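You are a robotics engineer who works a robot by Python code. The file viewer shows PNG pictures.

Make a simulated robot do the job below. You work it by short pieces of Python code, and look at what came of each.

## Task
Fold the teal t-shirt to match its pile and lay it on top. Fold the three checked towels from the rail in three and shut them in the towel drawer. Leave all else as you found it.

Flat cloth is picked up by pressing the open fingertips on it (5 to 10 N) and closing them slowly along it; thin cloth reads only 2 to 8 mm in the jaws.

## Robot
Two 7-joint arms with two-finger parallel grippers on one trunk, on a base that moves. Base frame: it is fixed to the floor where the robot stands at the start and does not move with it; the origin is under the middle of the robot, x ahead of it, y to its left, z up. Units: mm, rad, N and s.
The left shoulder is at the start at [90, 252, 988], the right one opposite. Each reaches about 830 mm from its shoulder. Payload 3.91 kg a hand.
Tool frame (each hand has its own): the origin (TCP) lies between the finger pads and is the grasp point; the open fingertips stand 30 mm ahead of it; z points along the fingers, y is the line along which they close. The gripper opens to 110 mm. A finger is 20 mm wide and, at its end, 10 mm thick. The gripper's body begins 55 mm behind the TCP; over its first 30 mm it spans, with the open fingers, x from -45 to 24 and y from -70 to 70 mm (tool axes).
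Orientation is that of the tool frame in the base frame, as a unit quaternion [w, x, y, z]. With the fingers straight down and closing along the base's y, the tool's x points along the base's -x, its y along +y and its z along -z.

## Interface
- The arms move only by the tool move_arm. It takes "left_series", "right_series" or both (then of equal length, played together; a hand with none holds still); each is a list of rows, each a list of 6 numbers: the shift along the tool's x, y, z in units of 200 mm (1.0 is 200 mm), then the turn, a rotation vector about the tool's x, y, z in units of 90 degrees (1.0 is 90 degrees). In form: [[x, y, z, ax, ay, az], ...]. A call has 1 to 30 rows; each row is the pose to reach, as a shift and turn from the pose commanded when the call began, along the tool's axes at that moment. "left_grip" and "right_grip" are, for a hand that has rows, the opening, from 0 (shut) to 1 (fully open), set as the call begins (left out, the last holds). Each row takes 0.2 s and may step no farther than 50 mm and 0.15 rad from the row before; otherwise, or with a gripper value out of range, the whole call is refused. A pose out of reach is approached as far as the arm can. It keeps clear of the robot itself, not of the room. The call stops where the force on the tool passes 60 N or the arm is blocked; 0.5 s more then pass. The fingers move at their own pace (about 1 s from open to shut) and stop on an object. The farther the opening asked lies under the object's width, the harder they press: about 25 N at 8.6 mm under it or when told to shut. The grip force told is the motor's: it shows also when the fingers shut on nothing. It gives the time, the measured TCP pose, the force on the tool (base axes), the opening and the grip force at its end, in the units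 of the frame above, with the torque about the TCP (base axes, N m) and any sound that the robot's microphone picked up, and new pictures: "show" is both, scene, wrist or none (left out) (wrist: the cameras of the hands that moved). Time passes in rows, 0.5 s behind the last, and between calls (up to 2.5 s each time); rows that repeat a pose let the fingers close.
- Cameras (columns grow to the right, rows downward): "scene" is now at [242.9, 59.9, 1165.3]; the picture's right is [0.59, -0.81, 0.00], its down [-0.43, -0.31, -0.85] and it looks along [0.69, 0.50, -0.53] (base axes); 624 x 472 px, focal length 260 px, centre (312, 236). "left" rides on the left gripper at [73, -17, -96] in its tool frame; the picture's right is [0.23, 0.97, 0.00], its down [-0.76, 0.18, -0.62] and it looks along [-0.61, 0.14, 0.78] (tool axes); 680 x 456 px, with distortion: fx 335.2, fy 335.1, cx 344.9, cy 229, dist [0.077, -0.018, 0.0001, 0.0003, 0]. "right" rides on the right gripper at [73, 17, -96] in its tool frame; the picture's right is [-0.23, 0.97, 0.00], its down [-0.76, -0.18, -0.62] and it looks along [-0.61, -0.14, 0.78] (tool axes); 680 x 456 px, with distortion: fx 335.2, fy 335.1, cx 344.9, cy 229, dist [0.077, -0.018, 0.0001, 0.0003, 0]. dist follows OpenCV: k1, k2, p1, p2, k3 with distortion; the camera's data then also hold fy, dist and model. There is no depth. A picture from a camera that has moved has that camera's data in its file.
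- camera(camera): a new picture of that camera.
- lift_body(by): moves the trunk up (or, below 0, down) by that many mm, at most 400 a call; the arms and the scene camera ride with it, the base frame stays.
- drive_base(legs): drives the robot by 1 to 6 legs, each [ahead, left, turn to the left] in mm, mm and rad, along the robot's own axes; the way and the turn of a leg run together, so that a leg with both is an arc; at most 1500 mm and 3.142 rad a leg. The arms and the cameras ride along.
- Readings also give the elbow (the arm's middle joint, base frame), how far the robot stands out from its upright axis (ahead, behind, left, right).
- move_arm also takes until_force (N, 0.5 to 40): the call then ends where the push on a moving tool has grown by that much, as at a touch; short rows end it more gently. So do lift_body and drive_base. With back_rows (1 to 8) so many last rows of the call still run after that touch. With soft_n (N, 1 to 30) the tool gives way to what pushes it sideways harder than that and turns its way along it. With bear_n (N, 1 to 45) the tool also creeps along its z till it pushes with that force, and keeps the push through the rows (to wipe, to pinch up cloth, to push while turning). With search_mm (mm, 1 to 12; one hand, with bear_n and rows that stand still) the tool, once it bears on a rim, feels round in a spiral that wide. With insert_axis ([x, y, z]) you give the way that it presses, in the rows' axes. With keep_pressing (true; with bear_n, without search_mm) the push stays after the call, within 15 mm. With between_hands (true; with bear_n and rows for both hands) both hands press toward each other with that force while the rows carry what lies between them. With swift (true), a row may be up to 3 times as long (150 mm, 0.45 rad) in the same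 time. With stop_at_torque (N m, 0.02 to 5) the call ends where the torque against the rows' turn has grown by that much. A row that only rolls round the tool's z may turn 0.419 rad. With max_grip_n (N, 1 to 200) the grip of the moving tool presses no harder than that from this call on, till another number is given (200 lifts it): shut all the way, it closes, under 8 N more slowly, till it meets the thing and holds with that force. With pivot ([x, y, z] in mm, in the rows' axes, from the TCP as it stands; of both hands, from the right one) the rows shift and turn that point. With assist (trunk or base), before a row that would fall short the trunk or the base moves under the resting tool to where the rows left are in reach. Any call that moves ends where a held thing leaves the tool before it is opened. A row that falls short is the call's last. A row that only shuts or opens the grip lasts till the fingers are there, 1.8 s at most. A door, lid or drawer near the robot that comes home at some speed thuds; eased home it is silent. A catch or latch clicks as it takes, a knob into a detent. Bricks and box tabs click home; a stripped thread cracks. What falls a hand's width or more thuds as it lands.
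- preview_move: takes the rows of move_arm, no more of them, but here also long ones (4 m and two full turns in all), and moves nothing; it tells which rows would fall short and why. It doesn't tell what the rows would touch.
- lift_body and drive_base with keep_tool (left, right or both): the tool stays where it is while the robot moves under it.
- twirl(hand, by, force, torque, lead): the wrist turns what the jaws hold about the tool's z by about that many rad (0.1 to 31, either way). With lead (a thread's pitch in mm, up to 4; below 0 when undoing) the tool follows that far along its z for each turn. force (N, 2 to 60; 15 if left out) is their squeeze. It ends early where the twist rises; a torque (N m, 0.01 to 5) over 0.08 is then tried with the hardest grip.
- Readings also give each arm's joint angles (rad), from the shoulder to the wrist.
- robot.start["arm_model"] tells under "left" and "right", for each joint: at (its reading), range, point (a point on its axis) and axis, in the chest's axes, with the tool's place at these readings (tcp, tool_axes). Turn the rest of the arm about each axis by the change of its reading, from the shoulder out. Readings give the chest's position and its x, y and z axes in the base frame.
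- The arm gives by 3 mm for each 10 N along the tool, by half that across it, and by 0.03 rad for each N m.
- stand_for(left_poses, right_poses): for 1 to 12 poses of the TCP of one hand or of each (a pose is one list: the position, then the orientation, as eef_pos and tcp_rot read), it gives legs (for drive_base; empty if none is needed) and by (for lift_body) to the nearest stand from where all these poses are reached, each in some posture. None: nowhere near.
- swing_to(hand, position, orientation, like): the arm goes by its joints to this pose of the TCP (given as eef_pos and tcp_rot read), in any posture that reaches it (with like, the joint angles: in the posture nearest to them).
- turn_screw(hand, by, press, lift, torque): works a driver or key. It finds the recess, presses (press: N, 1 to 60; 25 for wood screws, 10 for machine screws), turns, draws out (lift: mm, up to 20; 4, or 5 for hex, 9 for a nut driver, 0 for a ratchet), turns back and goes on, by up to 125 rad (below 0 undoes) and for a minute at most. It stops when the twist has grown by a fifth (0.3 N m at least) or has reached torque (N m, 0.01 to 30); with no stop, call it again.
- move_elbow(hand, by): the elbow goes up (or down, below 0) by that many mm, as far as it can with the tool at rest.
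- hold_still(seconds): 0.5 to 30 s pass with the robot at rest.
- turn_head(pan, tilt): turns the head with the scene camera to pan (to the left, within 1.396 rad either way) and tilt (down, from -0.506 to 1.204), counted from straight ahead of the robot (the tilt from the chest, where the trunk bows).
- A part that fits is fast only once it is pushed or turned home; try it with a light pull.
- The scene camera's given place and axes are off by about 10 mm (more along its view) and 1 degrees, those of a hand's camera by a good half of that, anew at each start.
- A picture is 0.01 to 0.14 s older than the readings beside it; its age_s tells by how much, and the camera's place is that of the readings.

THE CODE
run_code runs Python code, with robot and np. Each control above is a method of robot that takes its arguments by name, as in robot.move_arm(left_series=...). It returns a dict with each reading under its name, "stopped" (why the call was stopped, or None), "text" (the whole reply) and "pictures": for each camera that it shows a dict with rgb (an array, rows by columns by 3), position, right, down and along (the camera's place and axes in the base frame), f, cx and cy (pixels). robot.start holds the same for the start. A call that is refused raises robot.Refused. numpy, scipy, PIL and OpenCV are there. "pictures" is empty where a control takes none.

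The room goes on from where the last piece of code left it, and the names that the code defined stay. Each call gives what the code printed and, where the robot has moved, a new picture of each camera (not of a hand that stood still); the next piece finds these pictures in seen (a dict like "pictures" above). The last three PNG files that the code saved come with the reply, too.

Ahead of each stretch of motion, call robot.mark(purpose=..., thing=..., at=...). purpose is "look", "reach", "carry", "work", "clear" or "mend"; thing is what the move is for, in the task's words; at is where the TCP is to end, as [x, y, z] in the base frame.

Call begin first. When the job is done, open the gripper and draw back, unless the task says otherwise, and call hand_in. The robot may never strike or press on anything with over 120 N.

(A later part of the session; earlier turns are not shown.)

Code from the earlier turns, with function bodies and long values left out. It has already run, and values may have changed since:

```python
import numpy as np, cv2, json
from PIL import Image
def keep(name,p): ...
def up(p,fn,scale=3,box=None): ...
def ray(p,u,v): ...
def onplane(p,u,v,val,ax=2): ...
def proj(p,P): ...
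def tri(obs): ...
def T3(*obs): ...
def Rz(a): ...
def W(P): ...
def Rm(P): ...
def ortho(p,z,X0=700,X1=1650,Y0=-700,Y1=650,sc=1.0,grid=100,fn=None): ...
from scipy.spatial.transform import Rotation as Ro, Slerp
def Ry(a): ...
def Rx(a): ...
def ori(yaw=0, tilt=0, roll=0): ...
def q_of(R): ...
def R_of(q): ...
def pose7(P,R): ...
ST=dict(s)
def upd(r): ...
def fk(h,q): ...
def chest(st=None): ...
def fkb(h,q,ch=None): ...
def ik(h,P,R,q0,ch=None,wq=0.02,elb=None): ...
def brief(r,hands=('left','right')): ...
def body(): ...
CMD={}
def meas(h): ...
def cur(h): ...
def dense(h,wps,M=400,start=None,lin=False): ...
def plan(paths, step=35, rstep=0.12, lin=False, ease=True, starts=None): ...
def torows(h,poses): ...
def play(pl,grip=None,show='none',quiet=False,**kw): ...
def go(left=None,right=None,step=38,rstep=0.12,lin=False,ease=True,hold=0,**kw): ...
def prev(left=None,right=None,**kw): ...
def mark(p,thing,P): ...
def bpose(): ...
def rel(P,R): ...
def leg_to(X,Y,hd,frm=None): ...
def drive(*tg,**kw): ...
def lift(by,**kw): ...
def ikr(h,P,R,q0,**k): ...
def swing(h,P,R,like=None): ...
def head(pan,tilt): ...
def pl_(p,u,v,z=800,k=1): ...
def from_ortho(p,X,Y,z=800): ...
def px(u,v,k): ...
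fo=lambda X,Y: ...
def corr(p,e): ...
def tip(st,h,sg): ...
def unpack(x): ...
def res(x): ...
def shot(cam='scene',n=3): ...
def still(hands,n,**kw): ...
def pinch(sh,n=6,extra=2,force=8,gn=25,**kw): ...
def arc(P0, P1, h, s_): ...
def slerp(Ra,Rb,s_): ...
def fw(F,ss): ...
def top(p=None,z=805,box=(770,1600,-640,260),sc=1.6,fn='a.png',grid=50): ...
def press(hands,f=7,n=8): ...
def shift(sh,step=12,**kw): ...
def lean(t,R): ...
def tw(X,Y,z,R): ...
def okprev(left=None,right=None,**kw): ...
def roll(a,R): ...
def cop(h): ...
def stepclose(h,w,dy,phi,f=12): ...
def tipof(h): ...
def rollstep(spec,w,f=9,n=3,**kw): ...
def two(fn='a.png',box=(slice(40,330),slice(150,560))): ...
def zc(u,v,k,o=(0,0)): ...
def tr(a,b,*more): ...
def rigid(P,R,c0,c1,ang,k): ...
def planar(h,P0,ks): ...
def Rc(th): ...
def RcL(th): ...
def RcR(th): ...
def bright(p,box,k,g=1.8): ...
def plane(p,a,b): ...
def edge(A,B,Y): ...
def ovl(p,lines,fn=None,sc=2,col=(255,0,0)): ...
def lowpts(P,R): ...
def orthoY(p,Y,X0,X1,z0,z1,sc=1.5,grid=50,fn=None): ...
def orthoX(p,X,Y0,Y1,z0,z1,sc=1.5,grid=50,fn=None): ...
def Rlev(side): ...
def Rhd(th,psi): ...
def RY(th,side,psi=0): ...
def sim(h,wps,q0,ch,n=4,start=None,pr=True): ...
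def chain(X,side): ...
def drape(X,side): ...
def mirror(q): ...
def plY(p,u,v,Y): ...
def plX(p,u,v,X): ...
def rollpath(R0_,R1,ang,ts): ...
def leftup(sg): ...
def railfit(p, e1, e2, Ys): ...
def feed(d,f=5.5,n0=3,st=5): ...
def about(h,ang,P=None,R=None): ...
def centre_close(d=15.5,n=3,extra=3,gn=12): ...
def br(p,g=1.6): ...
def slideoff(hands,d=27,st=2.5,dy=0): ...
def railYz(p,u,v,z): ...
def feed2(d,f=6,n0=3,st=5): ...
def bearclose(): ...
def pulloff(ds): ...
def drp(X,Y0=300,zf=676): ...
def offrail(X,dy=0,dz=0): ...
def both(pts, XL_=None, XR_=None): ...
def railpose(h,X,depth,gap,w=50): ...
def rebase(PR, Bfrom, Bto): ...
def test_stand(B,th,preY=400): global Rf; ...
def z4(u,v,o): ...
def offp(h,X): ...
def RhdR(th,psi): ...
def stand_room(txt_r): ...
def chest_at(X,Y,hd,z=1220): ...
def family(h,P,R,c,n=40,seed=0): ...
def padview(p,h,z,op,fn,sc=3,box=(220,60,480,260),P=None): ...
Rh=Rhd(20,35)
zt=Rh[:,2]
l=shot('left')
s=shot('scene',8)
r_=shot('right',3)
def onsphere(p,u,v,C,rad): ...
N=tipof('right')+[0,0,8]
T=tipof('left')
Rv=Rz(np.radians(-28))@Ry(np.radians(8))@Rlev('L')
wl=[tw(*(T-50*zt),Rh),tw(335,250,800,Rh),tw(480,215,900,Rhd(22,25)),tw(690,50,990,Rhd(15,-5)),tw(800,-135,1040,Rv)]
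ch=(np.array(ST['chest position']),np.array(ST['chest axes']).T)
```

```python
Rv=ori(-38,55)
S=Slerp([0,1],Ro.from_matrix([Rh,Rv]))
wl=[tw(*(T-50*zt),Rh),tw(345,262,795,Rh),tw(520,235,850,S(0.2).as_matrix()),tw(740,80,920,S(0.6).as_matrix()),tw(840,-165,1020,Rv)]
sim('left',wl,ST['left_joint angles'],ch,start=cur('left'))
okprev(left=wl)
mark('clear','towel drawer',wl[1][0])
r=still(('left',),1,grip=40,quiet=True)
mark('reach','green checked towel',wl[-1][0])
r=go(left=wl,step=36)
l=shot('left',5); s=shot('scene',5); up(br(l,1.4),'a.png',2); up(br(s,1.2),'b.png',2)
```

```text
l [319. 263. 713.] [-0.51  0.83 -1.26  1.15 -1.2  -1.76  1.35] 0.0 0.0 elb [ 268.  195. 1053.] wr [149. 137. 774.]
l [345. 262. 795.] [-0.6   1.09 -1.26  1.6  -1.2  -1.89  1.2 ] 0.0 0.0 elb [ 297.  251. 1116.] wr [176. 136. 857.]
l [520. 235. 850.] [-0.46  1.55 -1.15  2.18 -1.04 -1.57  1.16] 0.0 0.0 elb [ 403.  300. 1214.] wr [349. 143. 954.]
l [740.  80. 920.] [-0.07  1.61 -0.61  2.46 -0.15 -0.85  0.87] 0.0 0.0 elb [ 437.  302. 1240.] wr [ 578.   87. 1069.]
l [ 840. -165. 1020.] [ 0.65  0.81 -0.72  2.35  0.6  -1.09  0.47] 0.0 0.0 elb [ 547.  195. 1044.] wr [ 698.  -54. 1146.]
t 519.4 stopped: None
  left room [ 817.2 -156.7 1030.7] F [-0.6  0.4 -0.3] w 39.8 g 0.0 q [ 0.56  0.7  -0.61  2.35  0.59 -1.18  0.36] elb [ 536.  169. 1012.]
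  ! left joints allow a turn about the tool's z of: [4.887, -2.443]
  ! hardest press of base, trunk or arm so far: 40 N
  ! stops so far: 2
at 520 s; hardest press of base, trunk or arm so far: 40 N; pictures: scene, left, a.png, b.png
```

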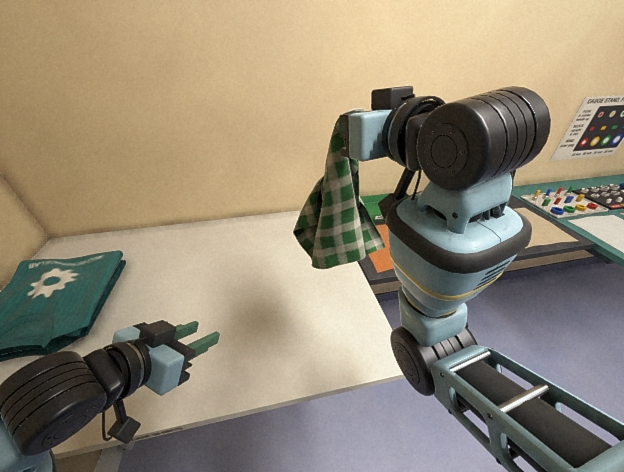

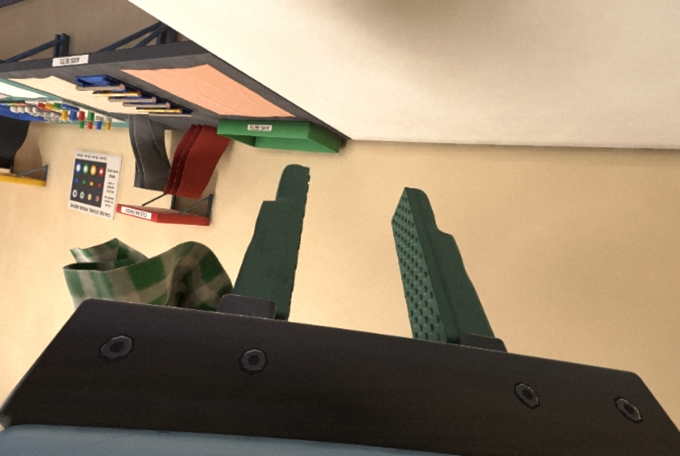

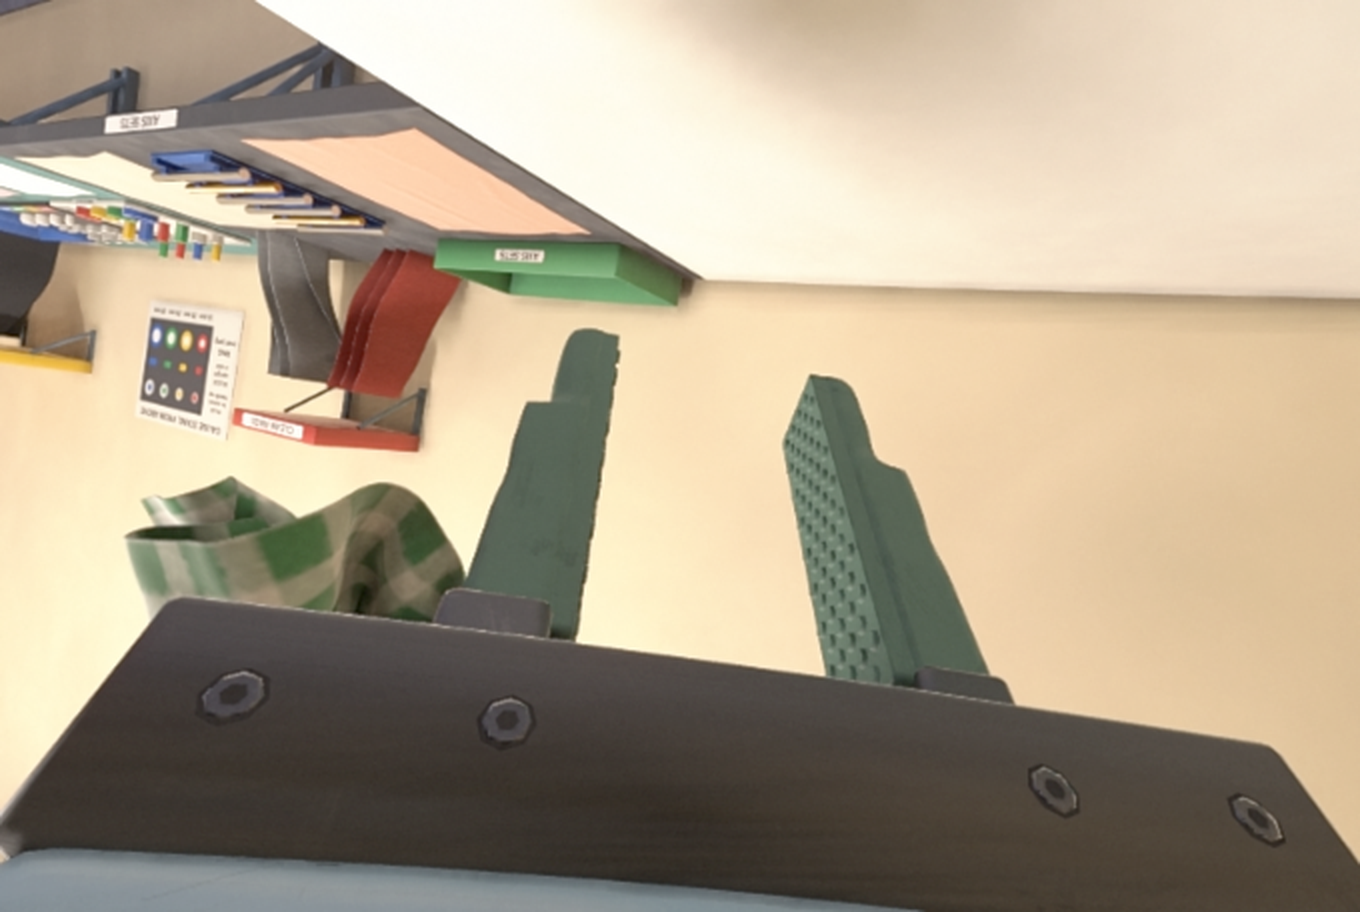

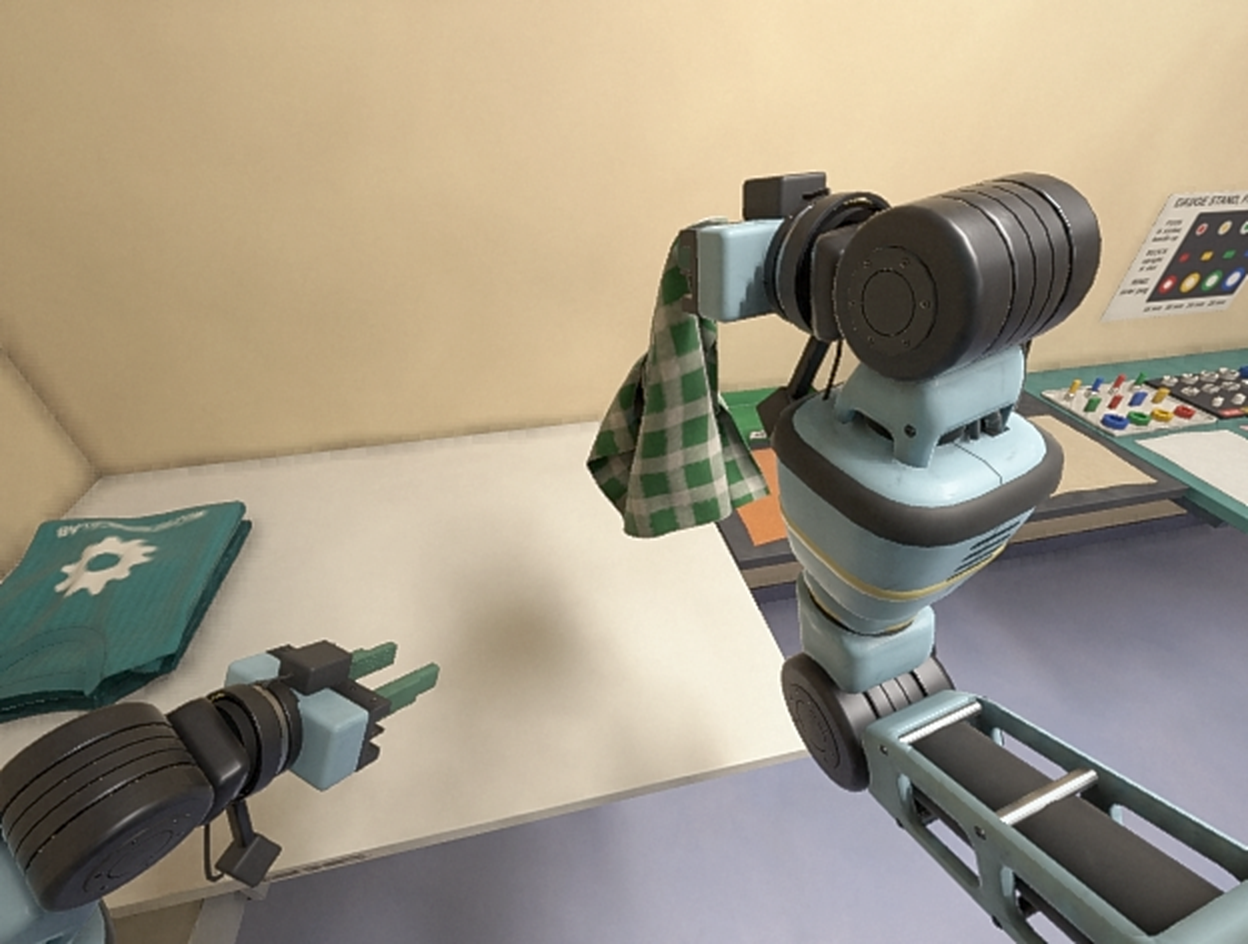

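```python
print(tr((l,71,250),(s,383.7,245.5)), tr((l,63,268),(s,364.5,258.7)))
for ln in (30,40):
    R1=lean(ln,ori(-105))
    Rs=[Slerp([0,1],Ro.from_matrix([cur('right')[1],R1]))(t).as_matrix() for t in (0.33,0.66,1)]
    wr=[tw(925,-430,1290,Rs[0]),tw(920,-415,1230,Rs[1]),tw(915,-400,1185,Rs[2])]
    sim('right',wr,ST['right_joint angles'],ch,start=cur('right'))
    prev(right=wr)
```

```text
(array([ 893.1, -523.5, 1118.8]), [1.7, 1.7]) (array([ 864.7, -470. , 1122.5]), [1.5, 1.5])
r [ 925. -430. 1290.] [ 1.06 -0.26 -0.24  2.17 -0.39 -1.92  0.58] 0.0 0.0 elb [ 679. -443. 1070.] wr [ 722. -418. 1375.]
r [ 920. -415. 1230.] [ 1.   -0.38 -0.23  2.03 -0.58 -1.99  1.14] 10.0 0.08 elb [ 659. -406. 1065.] wr [ 756. -385. 1357.]
r [ 915. -400. 1185.] [ 0.95 -0.38 -0.15  1.94 -0.42 -1.99  1.82] 33.1 0.24 elb [ 651. -408. 1053.] wr [ 794. -398. 1327.]
20 rows: every row is in reach
r [ 925. -430. 1290.] [ 1.01 -0.26 -0.22  2.21 -0.35 -1.86  0.57] 0.0 0.0 elb [ 671. -442. 1060.] wr [ 718. -427. 1364.]
r [ 920. -415. 1230.] [ 0.97 -0.38 -0.23  2.1  -0.55 -1.98  1.14] 0.0 0.0 elb [ 654. -406. 1059.] wr [ 740. -394. 1355.]
r [ 915. -400. 1185.] [ 0.91 -0.38 -0.19  2.03 -0.43 -1.99  1.82] 16.5 0.12 elb [ 642. -407. 1044.] wr [ 769. -398. 1326.]
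19 rows: every row is in reach
at 520 s; hardest press of base, trunk or arm so far: 40 N; pictures: scene
```

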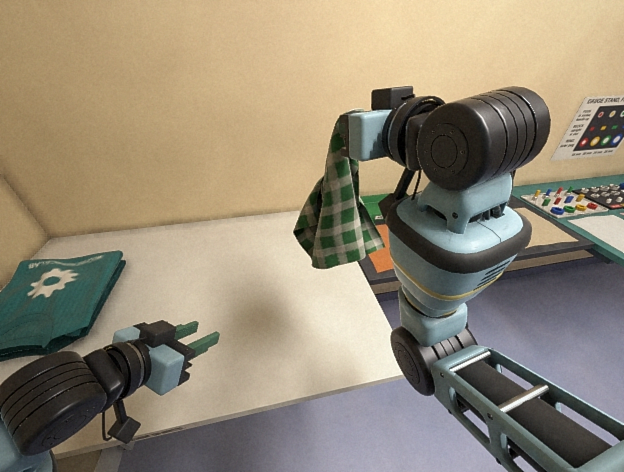

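```python
R1=lean(42,ori(-108))
Rs=[Slerp([0,1],Ro.from_matrix([cur('right')[1],R1]))(t).as_matrix() for t in (0.33,0.66,1)]
wr=[tw(935,-440,1300,Rs[0]),tw(945,-440,1255,Rs[1]),tw(955,-440,1220,Rs[2])]
okprev(right=wr,rstep=0.1)
mark('mend','green checked towel',wr[-1][0])
r=go(right=wr,rstep=0.1,hold=3)
s=shot('scene',5); l=shot('left',3)
up(br(s,1.3),'a.png',4,(220,100,470,380)); Image.fromarray(br(l,1.4)['rgb'][::-1,::-1]).resize((1360,912),Image.LANCZOS).save('b.png')
```

```text
t 528.1 stopped: None
  right room [ 935.  -439.8 1242.4] F [-0.3 -0.1  0.3] w 1.4 g 25.4 q [ 1.67  0.58 -1.06  1.88  0.94 -1.74  2.95] elb [ 707. -696. 1244.]
  ! right joints allow a turn about the tool's z of: [0.349, -6.109]
  ! hardest press of base, trunk or arm so far: 40 N
  ! stops so far: 2
at 530 s; hardest press of base, trunk or arm so far: 40 N; pictures: scene, right, a.png, b.png
```

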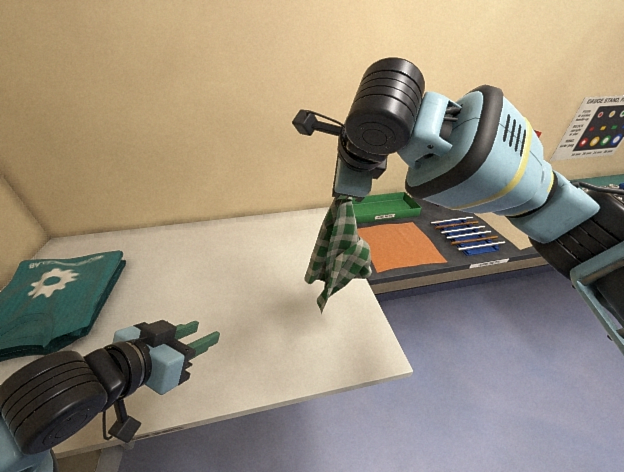

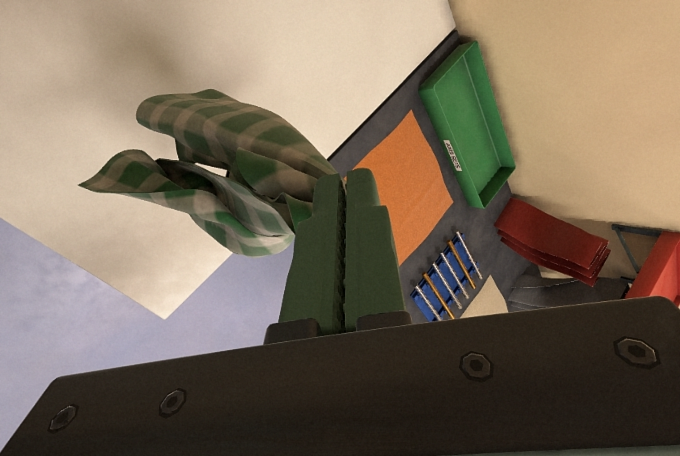

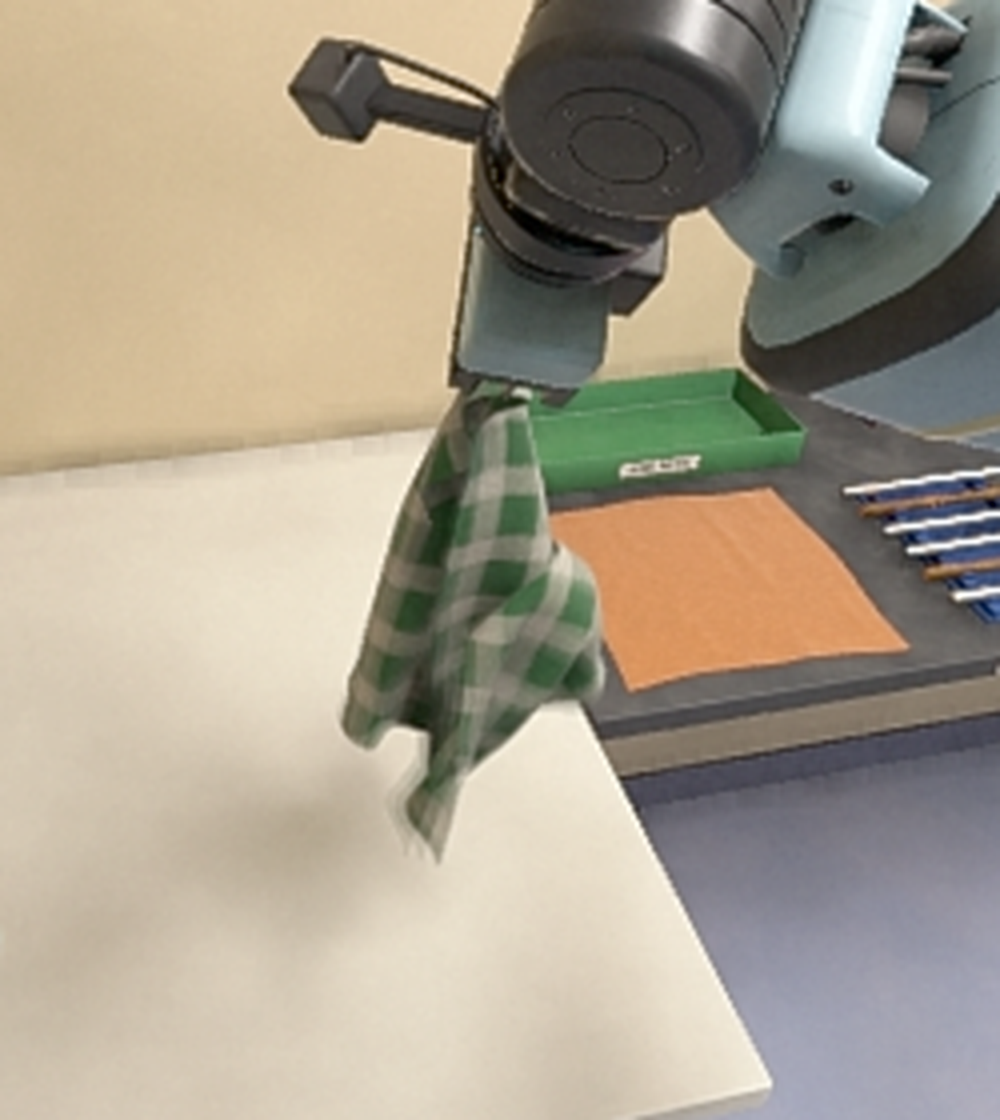

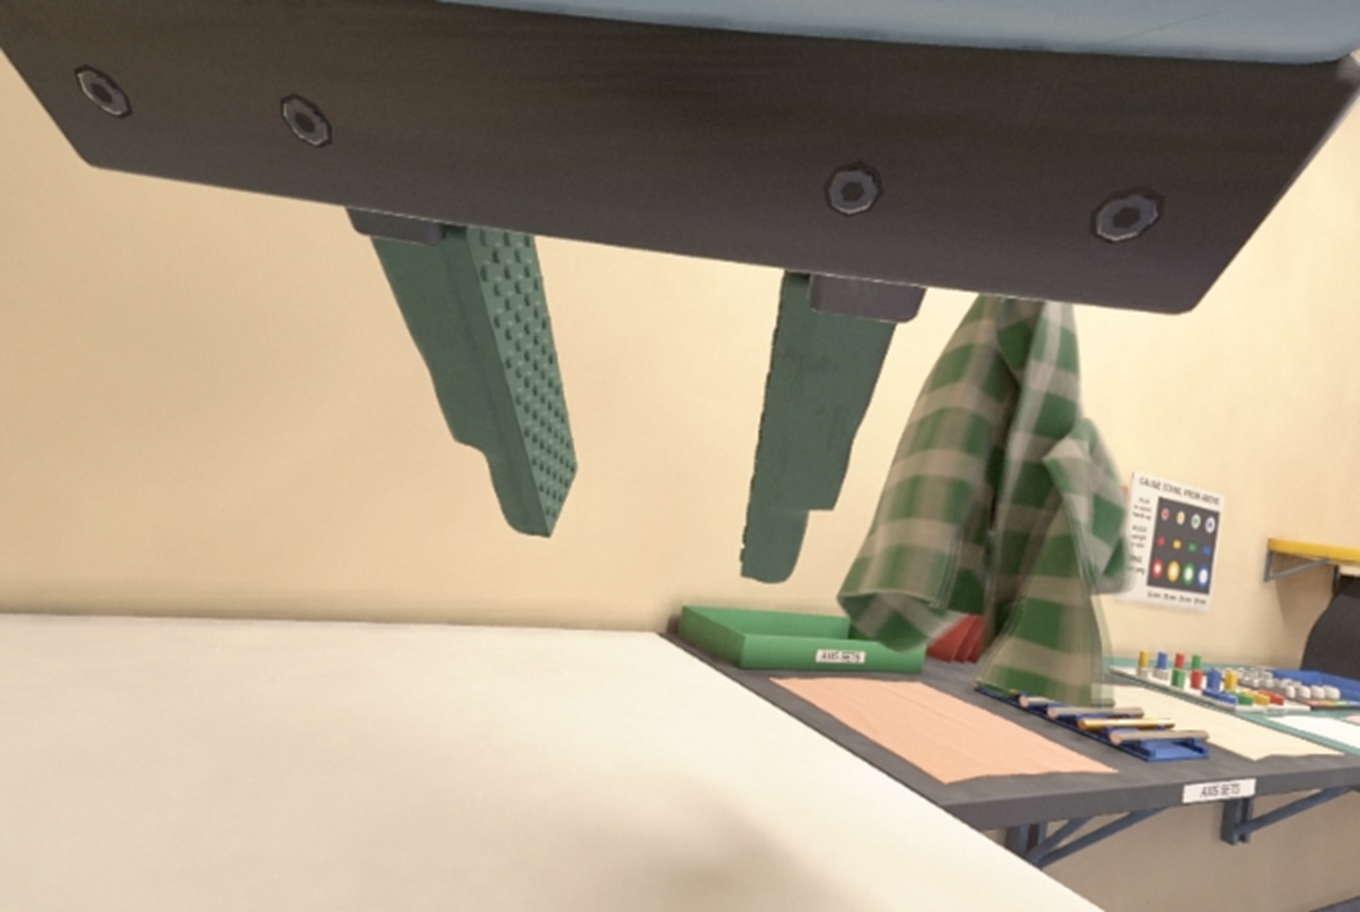

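```python
s=shot('scene',4); l=shot('left',4); r_=shot('right',4)
up(br(s,1.3),'a.png',7,(285,180,395,330))
Image.fromarray(br(l,1.5)['rgb'][::-1,::-1]).crop((390,130,600,380)).resize((1050,1250),Image.LANCZOS).save('b.png')
up(br(r_,1.7),'c.png',4,(60,70,380,280))
```

```text
at 530 s; hardest press of base, trunk or arm so far: 40 N; pictures: a.png, b.png, c.png
```

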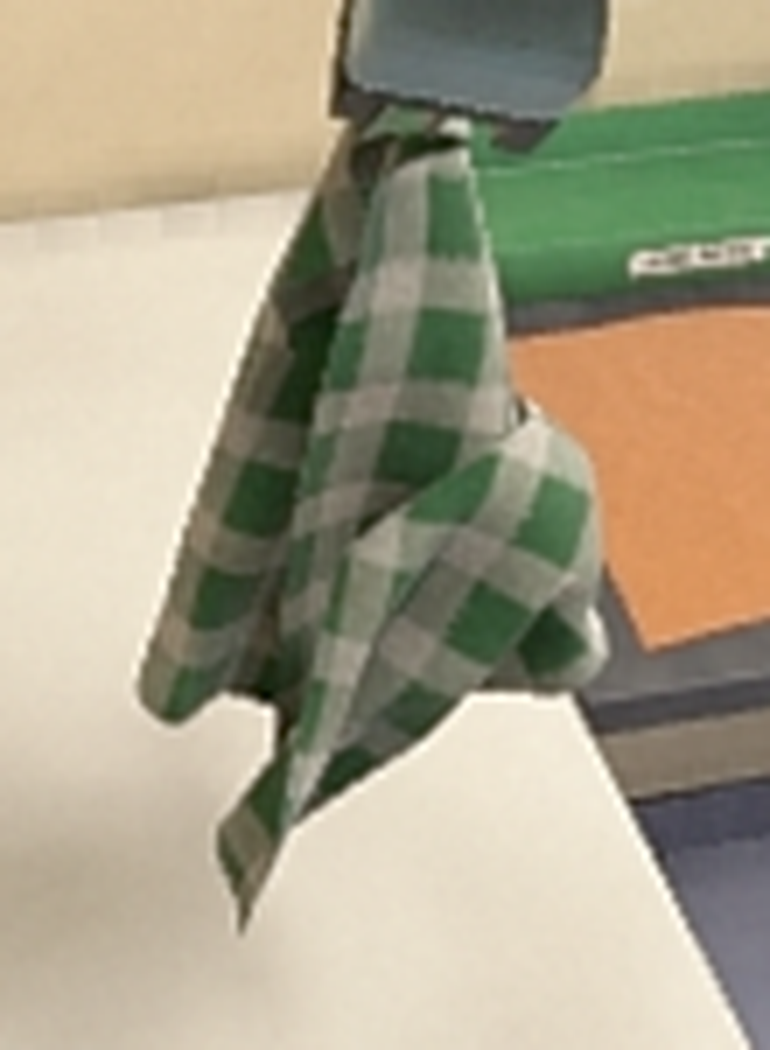

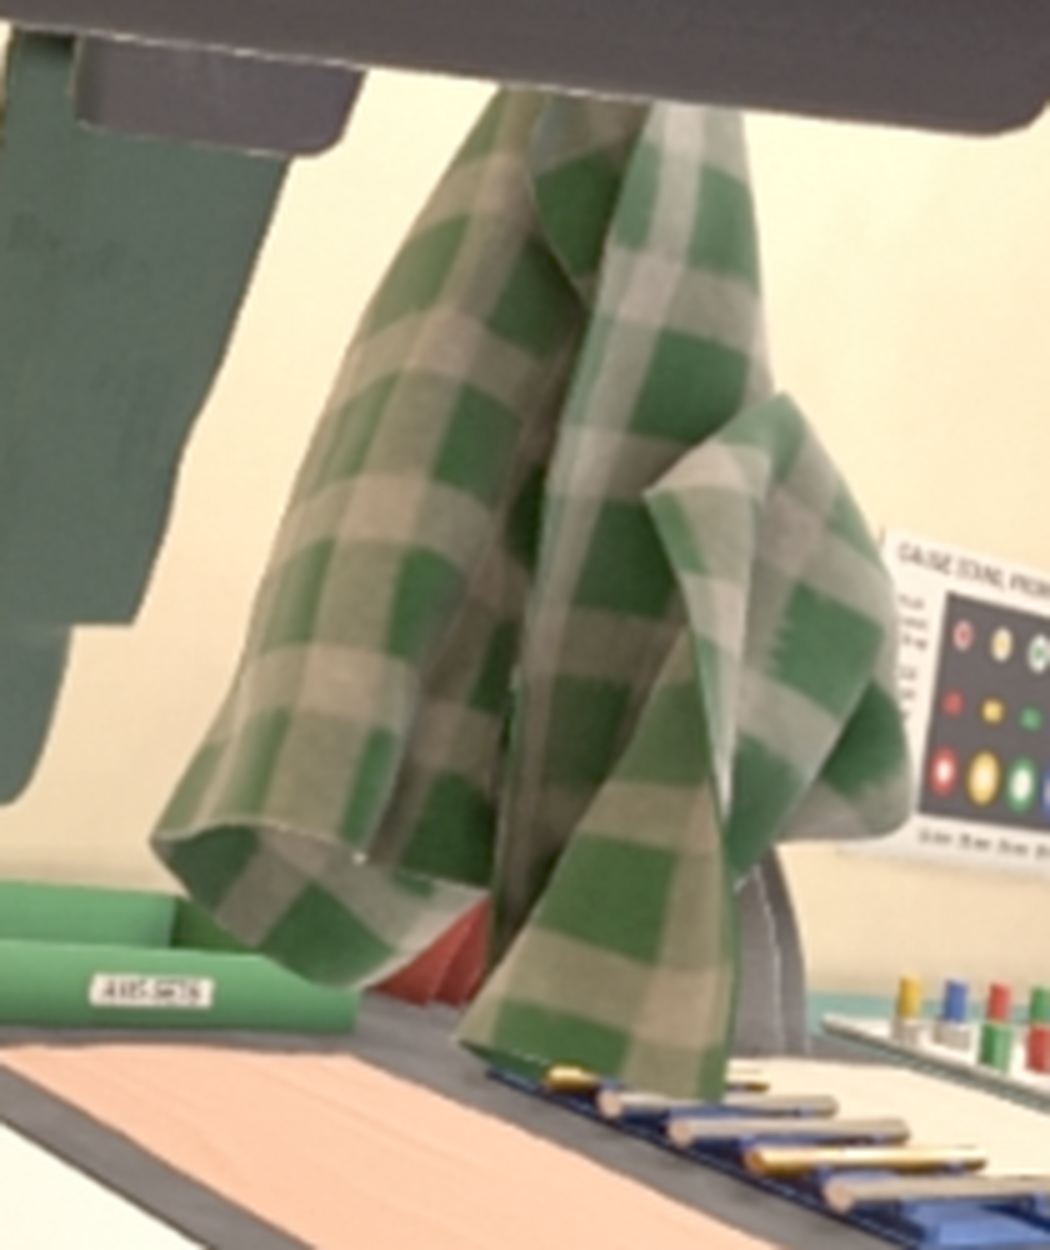

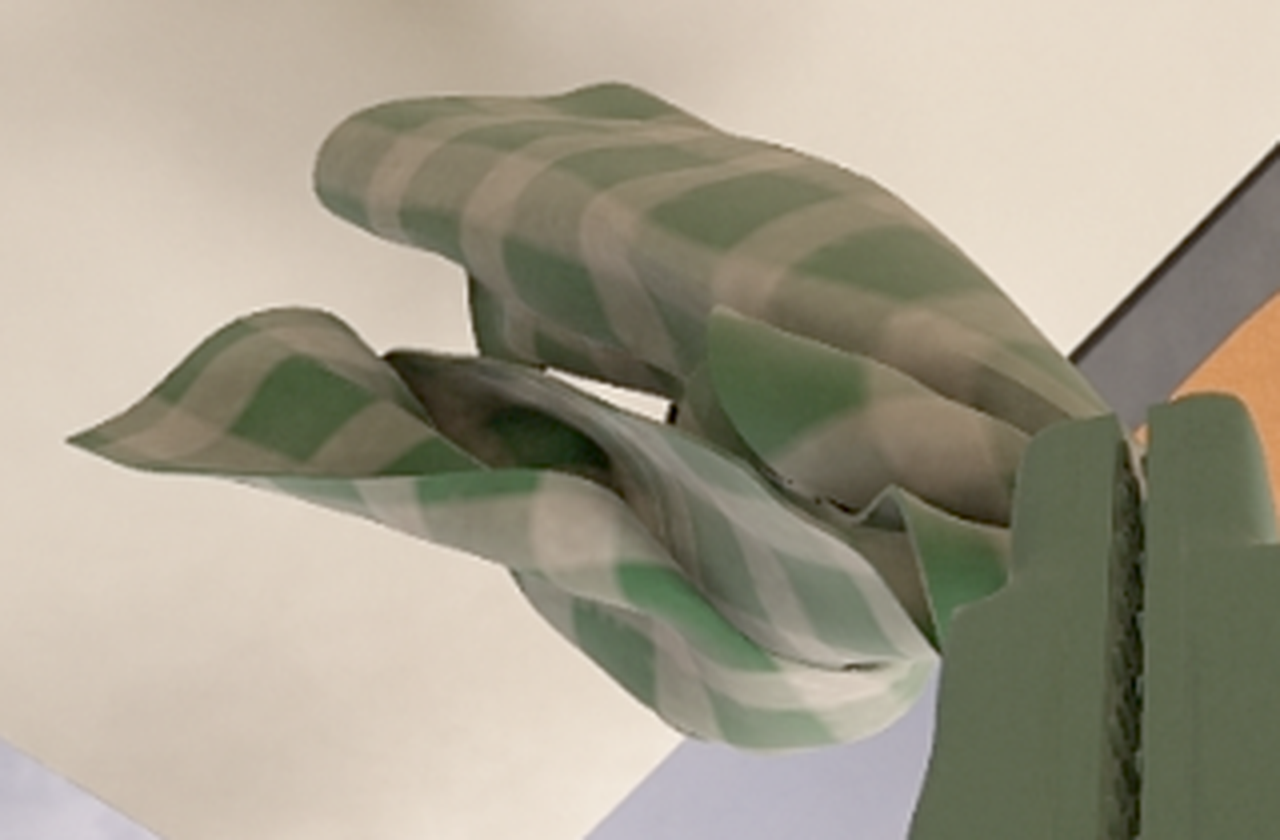

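```python
C3=tr((s,319.3,313.6),(l,144,105),(r_,77,180)); print('C3',C3)
print('side bend',tr((s,316.4,298.6),(l,197.6,116),(r_,137.5,147)))
print('hem kink',tr((s,335.7,257.9),(l,159,227)))
print('snag',tr((s,360.5,237.5),(l,132,246)))
print('hem 1',tr((s,326,299),(l,145,165)))
print(tipof('right'),tipof('left'))
```

```text
C3 (array([ 868.3, -389.6,  971.8]), [1.7, 1.1, 2.4])
side bend (array([ 919.7, -396.2,  961.1]), [2.9, 0.4, 3.0])
hem kink (array([ 925.4, -436.2, 1075.4]), [0.4, 0.4])
snag (array([ 937.2, -494.3, 1108.9]), [3.2, 3.2])
hem 1 (array([ 877.8, -401.2, 1014.6]), [5.3, 5.3])
[ 955.10916121 -439.79882258 1220.16719568] [ 836.94546429 -171.00086097 1013.20117321]
at 530 s; hardest press of base, trunk or arm so far: 40 N; pictures: none, as the robot has not moved
```

```python
Rg=ori(-18,64); zg=Rg[:,2]
Tg=np.array([903,-398,977.])
wl=[tw(825,-280,1012,ori(-28,60)),tw(*(Tg-75*zg),Rg)]
sim('left',wl+[tw(*Tg,Rg)],ST['left_joint angles'],ch,start=cur('left'))
okprev(left=wl+[tw(*Tg,Rg)])
mark('mend','green checked towel',tw(*Tg,Rg)[0])
r=go(left=wl,grip=52,step=32)
s=shot('scene',3); l=shot('left',3); r_=shot('right',3)
up(br(s,1.3),'a.png',4,(220,160,440,400)); Image.fromarray(br(l,1.4)['rgb'][::-1,::-1]).resize((1360,912),Image.LANCZOS).save('b.png'); up(br(r_,1.5),'c.png',1.6)
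```

```text
l [ 825. -280. 1012.] [ 0.52  0.29 -0.85  2.3  -0.02 -1.36  0.54] 0.0 0.0 elb [545.  42. 952.] wr [ 657. -191. 1122.]
l [ 839. -377. 1010.] [ 0.55 -0.04 -1.02  2.   -0.43 -1.38  0.71] 0.0 0.0 elb [551. -71. 948.] wr [ 651. -316. 1106.]
l [ 903. -398.  977.] [ 0.64 -0.08 -0.97  1.72 -0.39 -1.19  0.76] 0.0 0.0 elb [576. -84. 963.] wr [ 715. -337. 1073.]
t 531.9 stopped: None
  left room [ 812.5 -368.8 1022. ] F [-0.7  0.2 -0.1] w 51.8 g 0.1 q [ 0.55 -0.04 -1.02  2.   -0.42 -1.39  0.7 ] elb [551. -70. 948.]
  ! left joints allow a turn about the tool's z of: [5.061, -0.349]
  ! hardest press of base, trunk or arm so far: 40 N
  ! stops so far: 2
at 533 s; hardest press of base, trunk or arm so far: 40 N; pictures: scene, left, a.png, b.png, c.png
```

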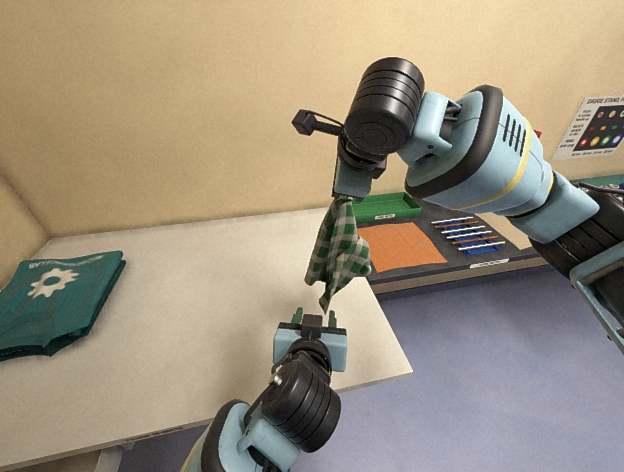

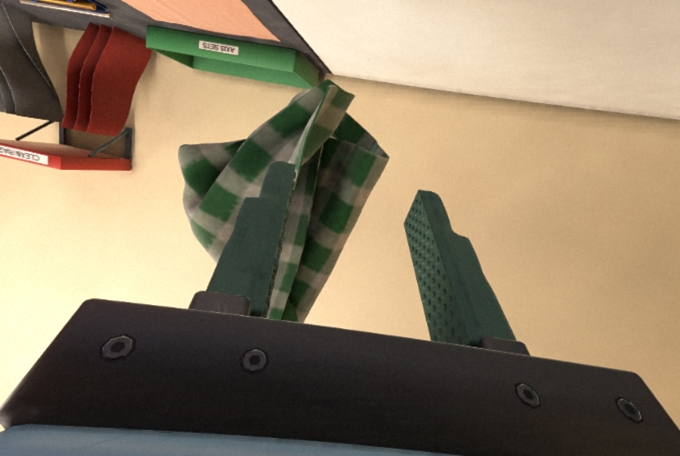

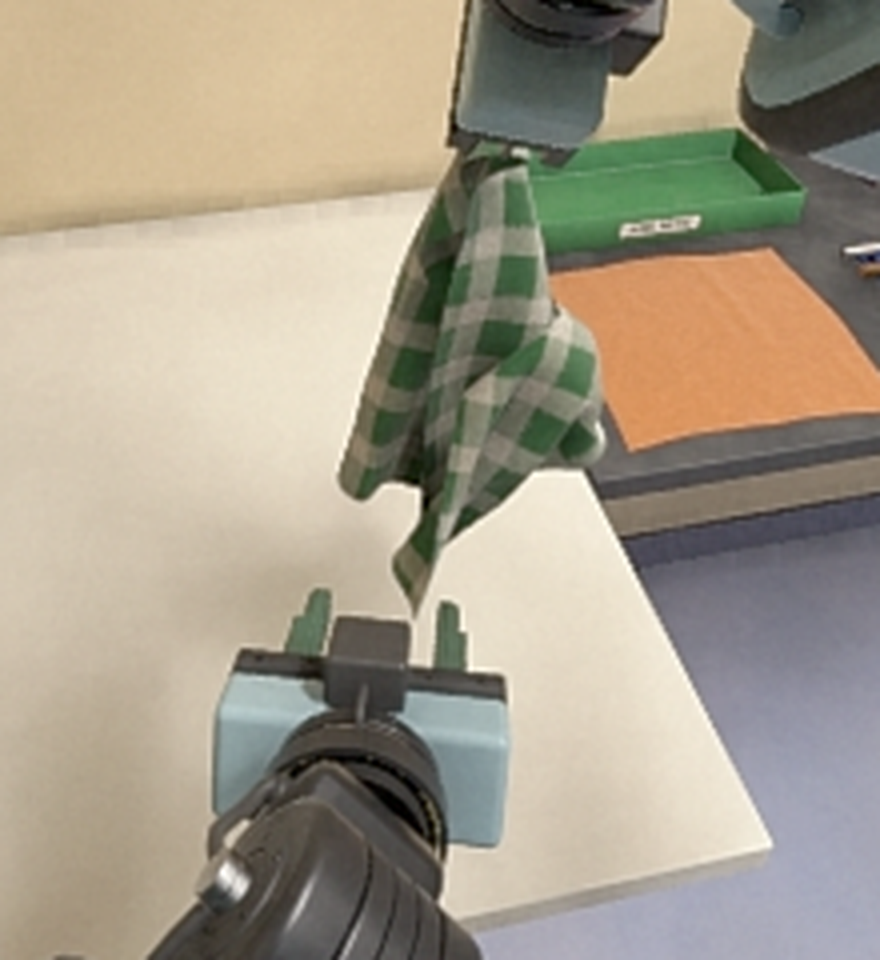

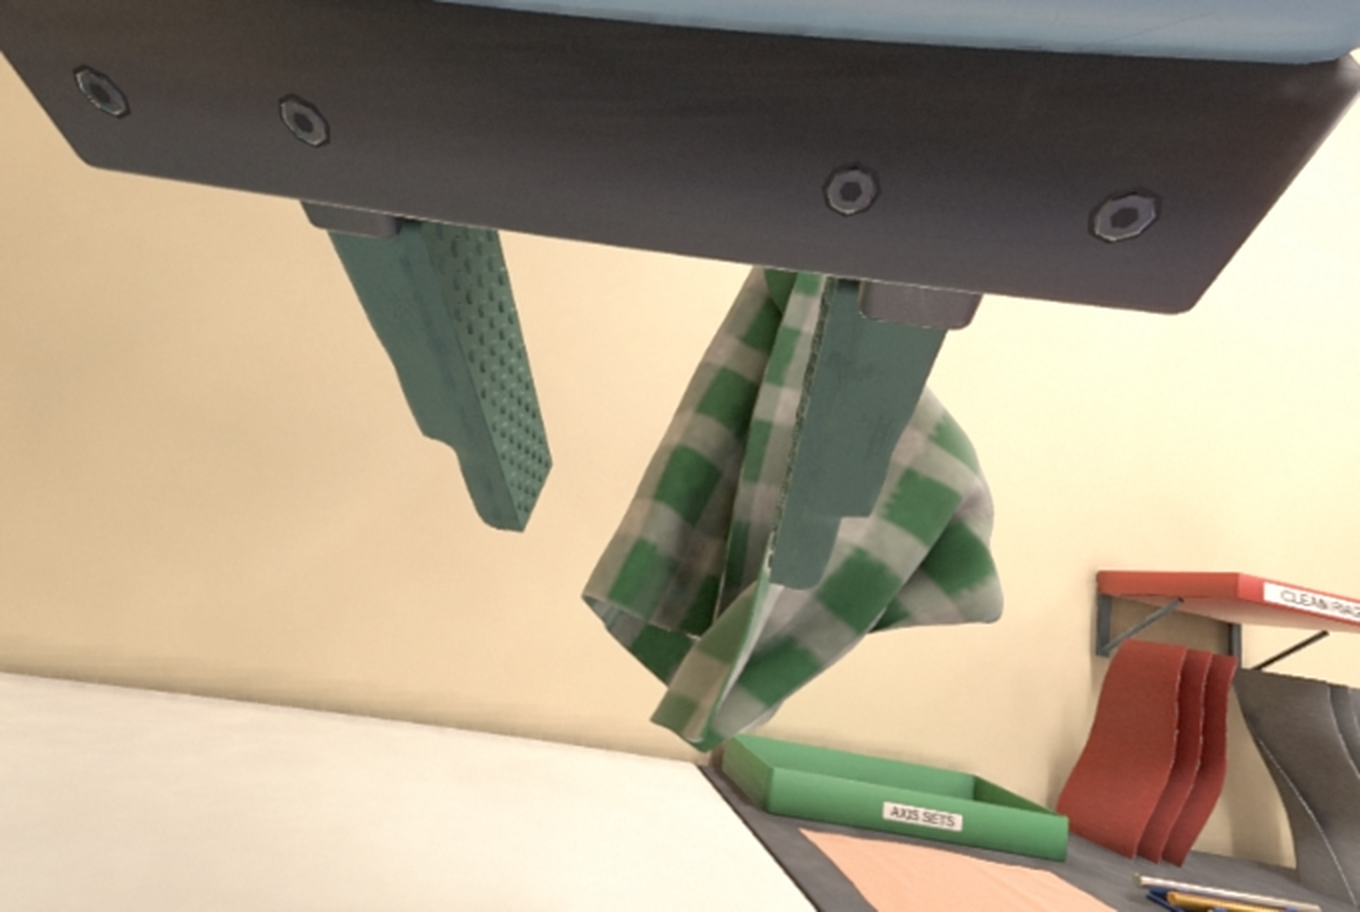

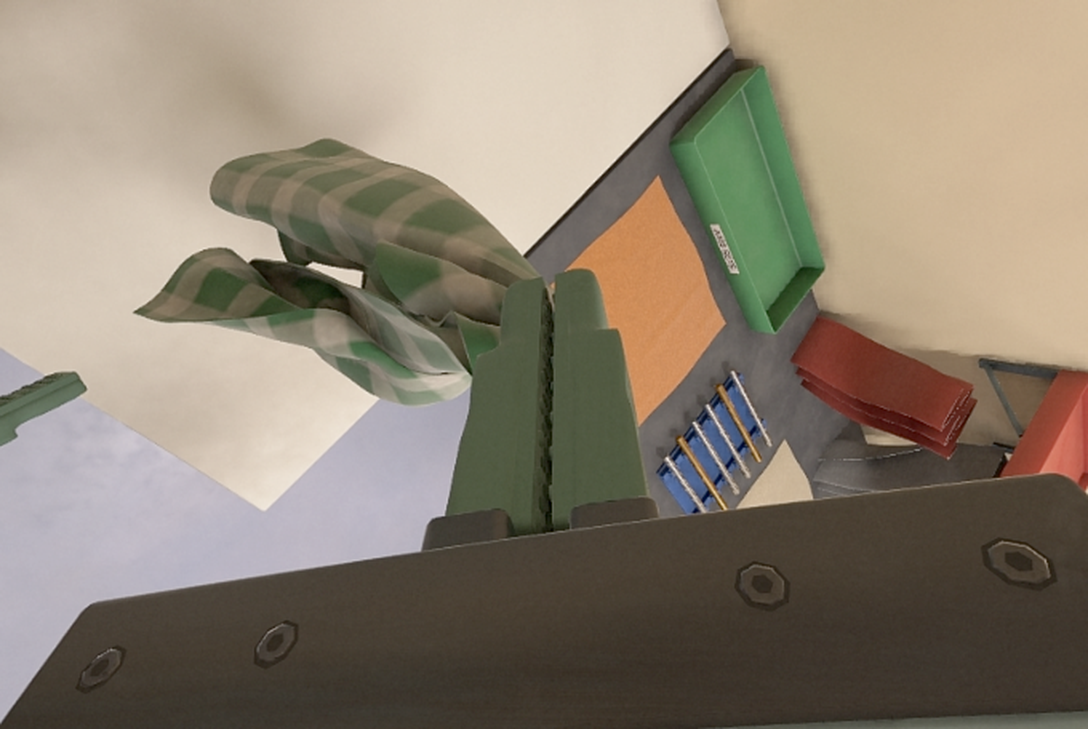

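```python
print(tr((s,324,314),(l,326,84),(r_,84,196)))
Tg=np.array([903,-404,978.])
r=go(left=[tw(*Tg,Rg)],step=20,quiet=True)
r=still(('left',),2,grip=0)
s=shot('scene',3); l=shot('left',3); r_=shot('right',3)
up(br(s,1.3),'a.png',4,(220,160,440,400)); Image.fromarray(br(l,1.4)['rgb'][::-1,::-1]).resize((1360,912),Image.LANCZOS).save('b.png'); up(br(r_,1.5),'c.png',1.6)
```

```text
(array([ 862.6, -400.4,  971.1]), [4.5, 2.5, 3.7])
t 535.6 stopped: None
  left room [ 876.3 -396.   989.5] F [-0.5  0.2 -0.1] w 2.0 g 24.9 q [ 0.65 -0.1  -0.98  1.7  -0.39 -1.2   0.76] elb [578. -89. 965.]
  ! left joints allow a turn about the tool's z of: [4.712, -0.175]
  ! hardest press of base, trunk or arm so far: 40 N
  ! stops so far: 2
at 537 s; hardest press of base, trunk or arm so far: 40 N; pictures: scene, left, a.png, b.png, c.png
```

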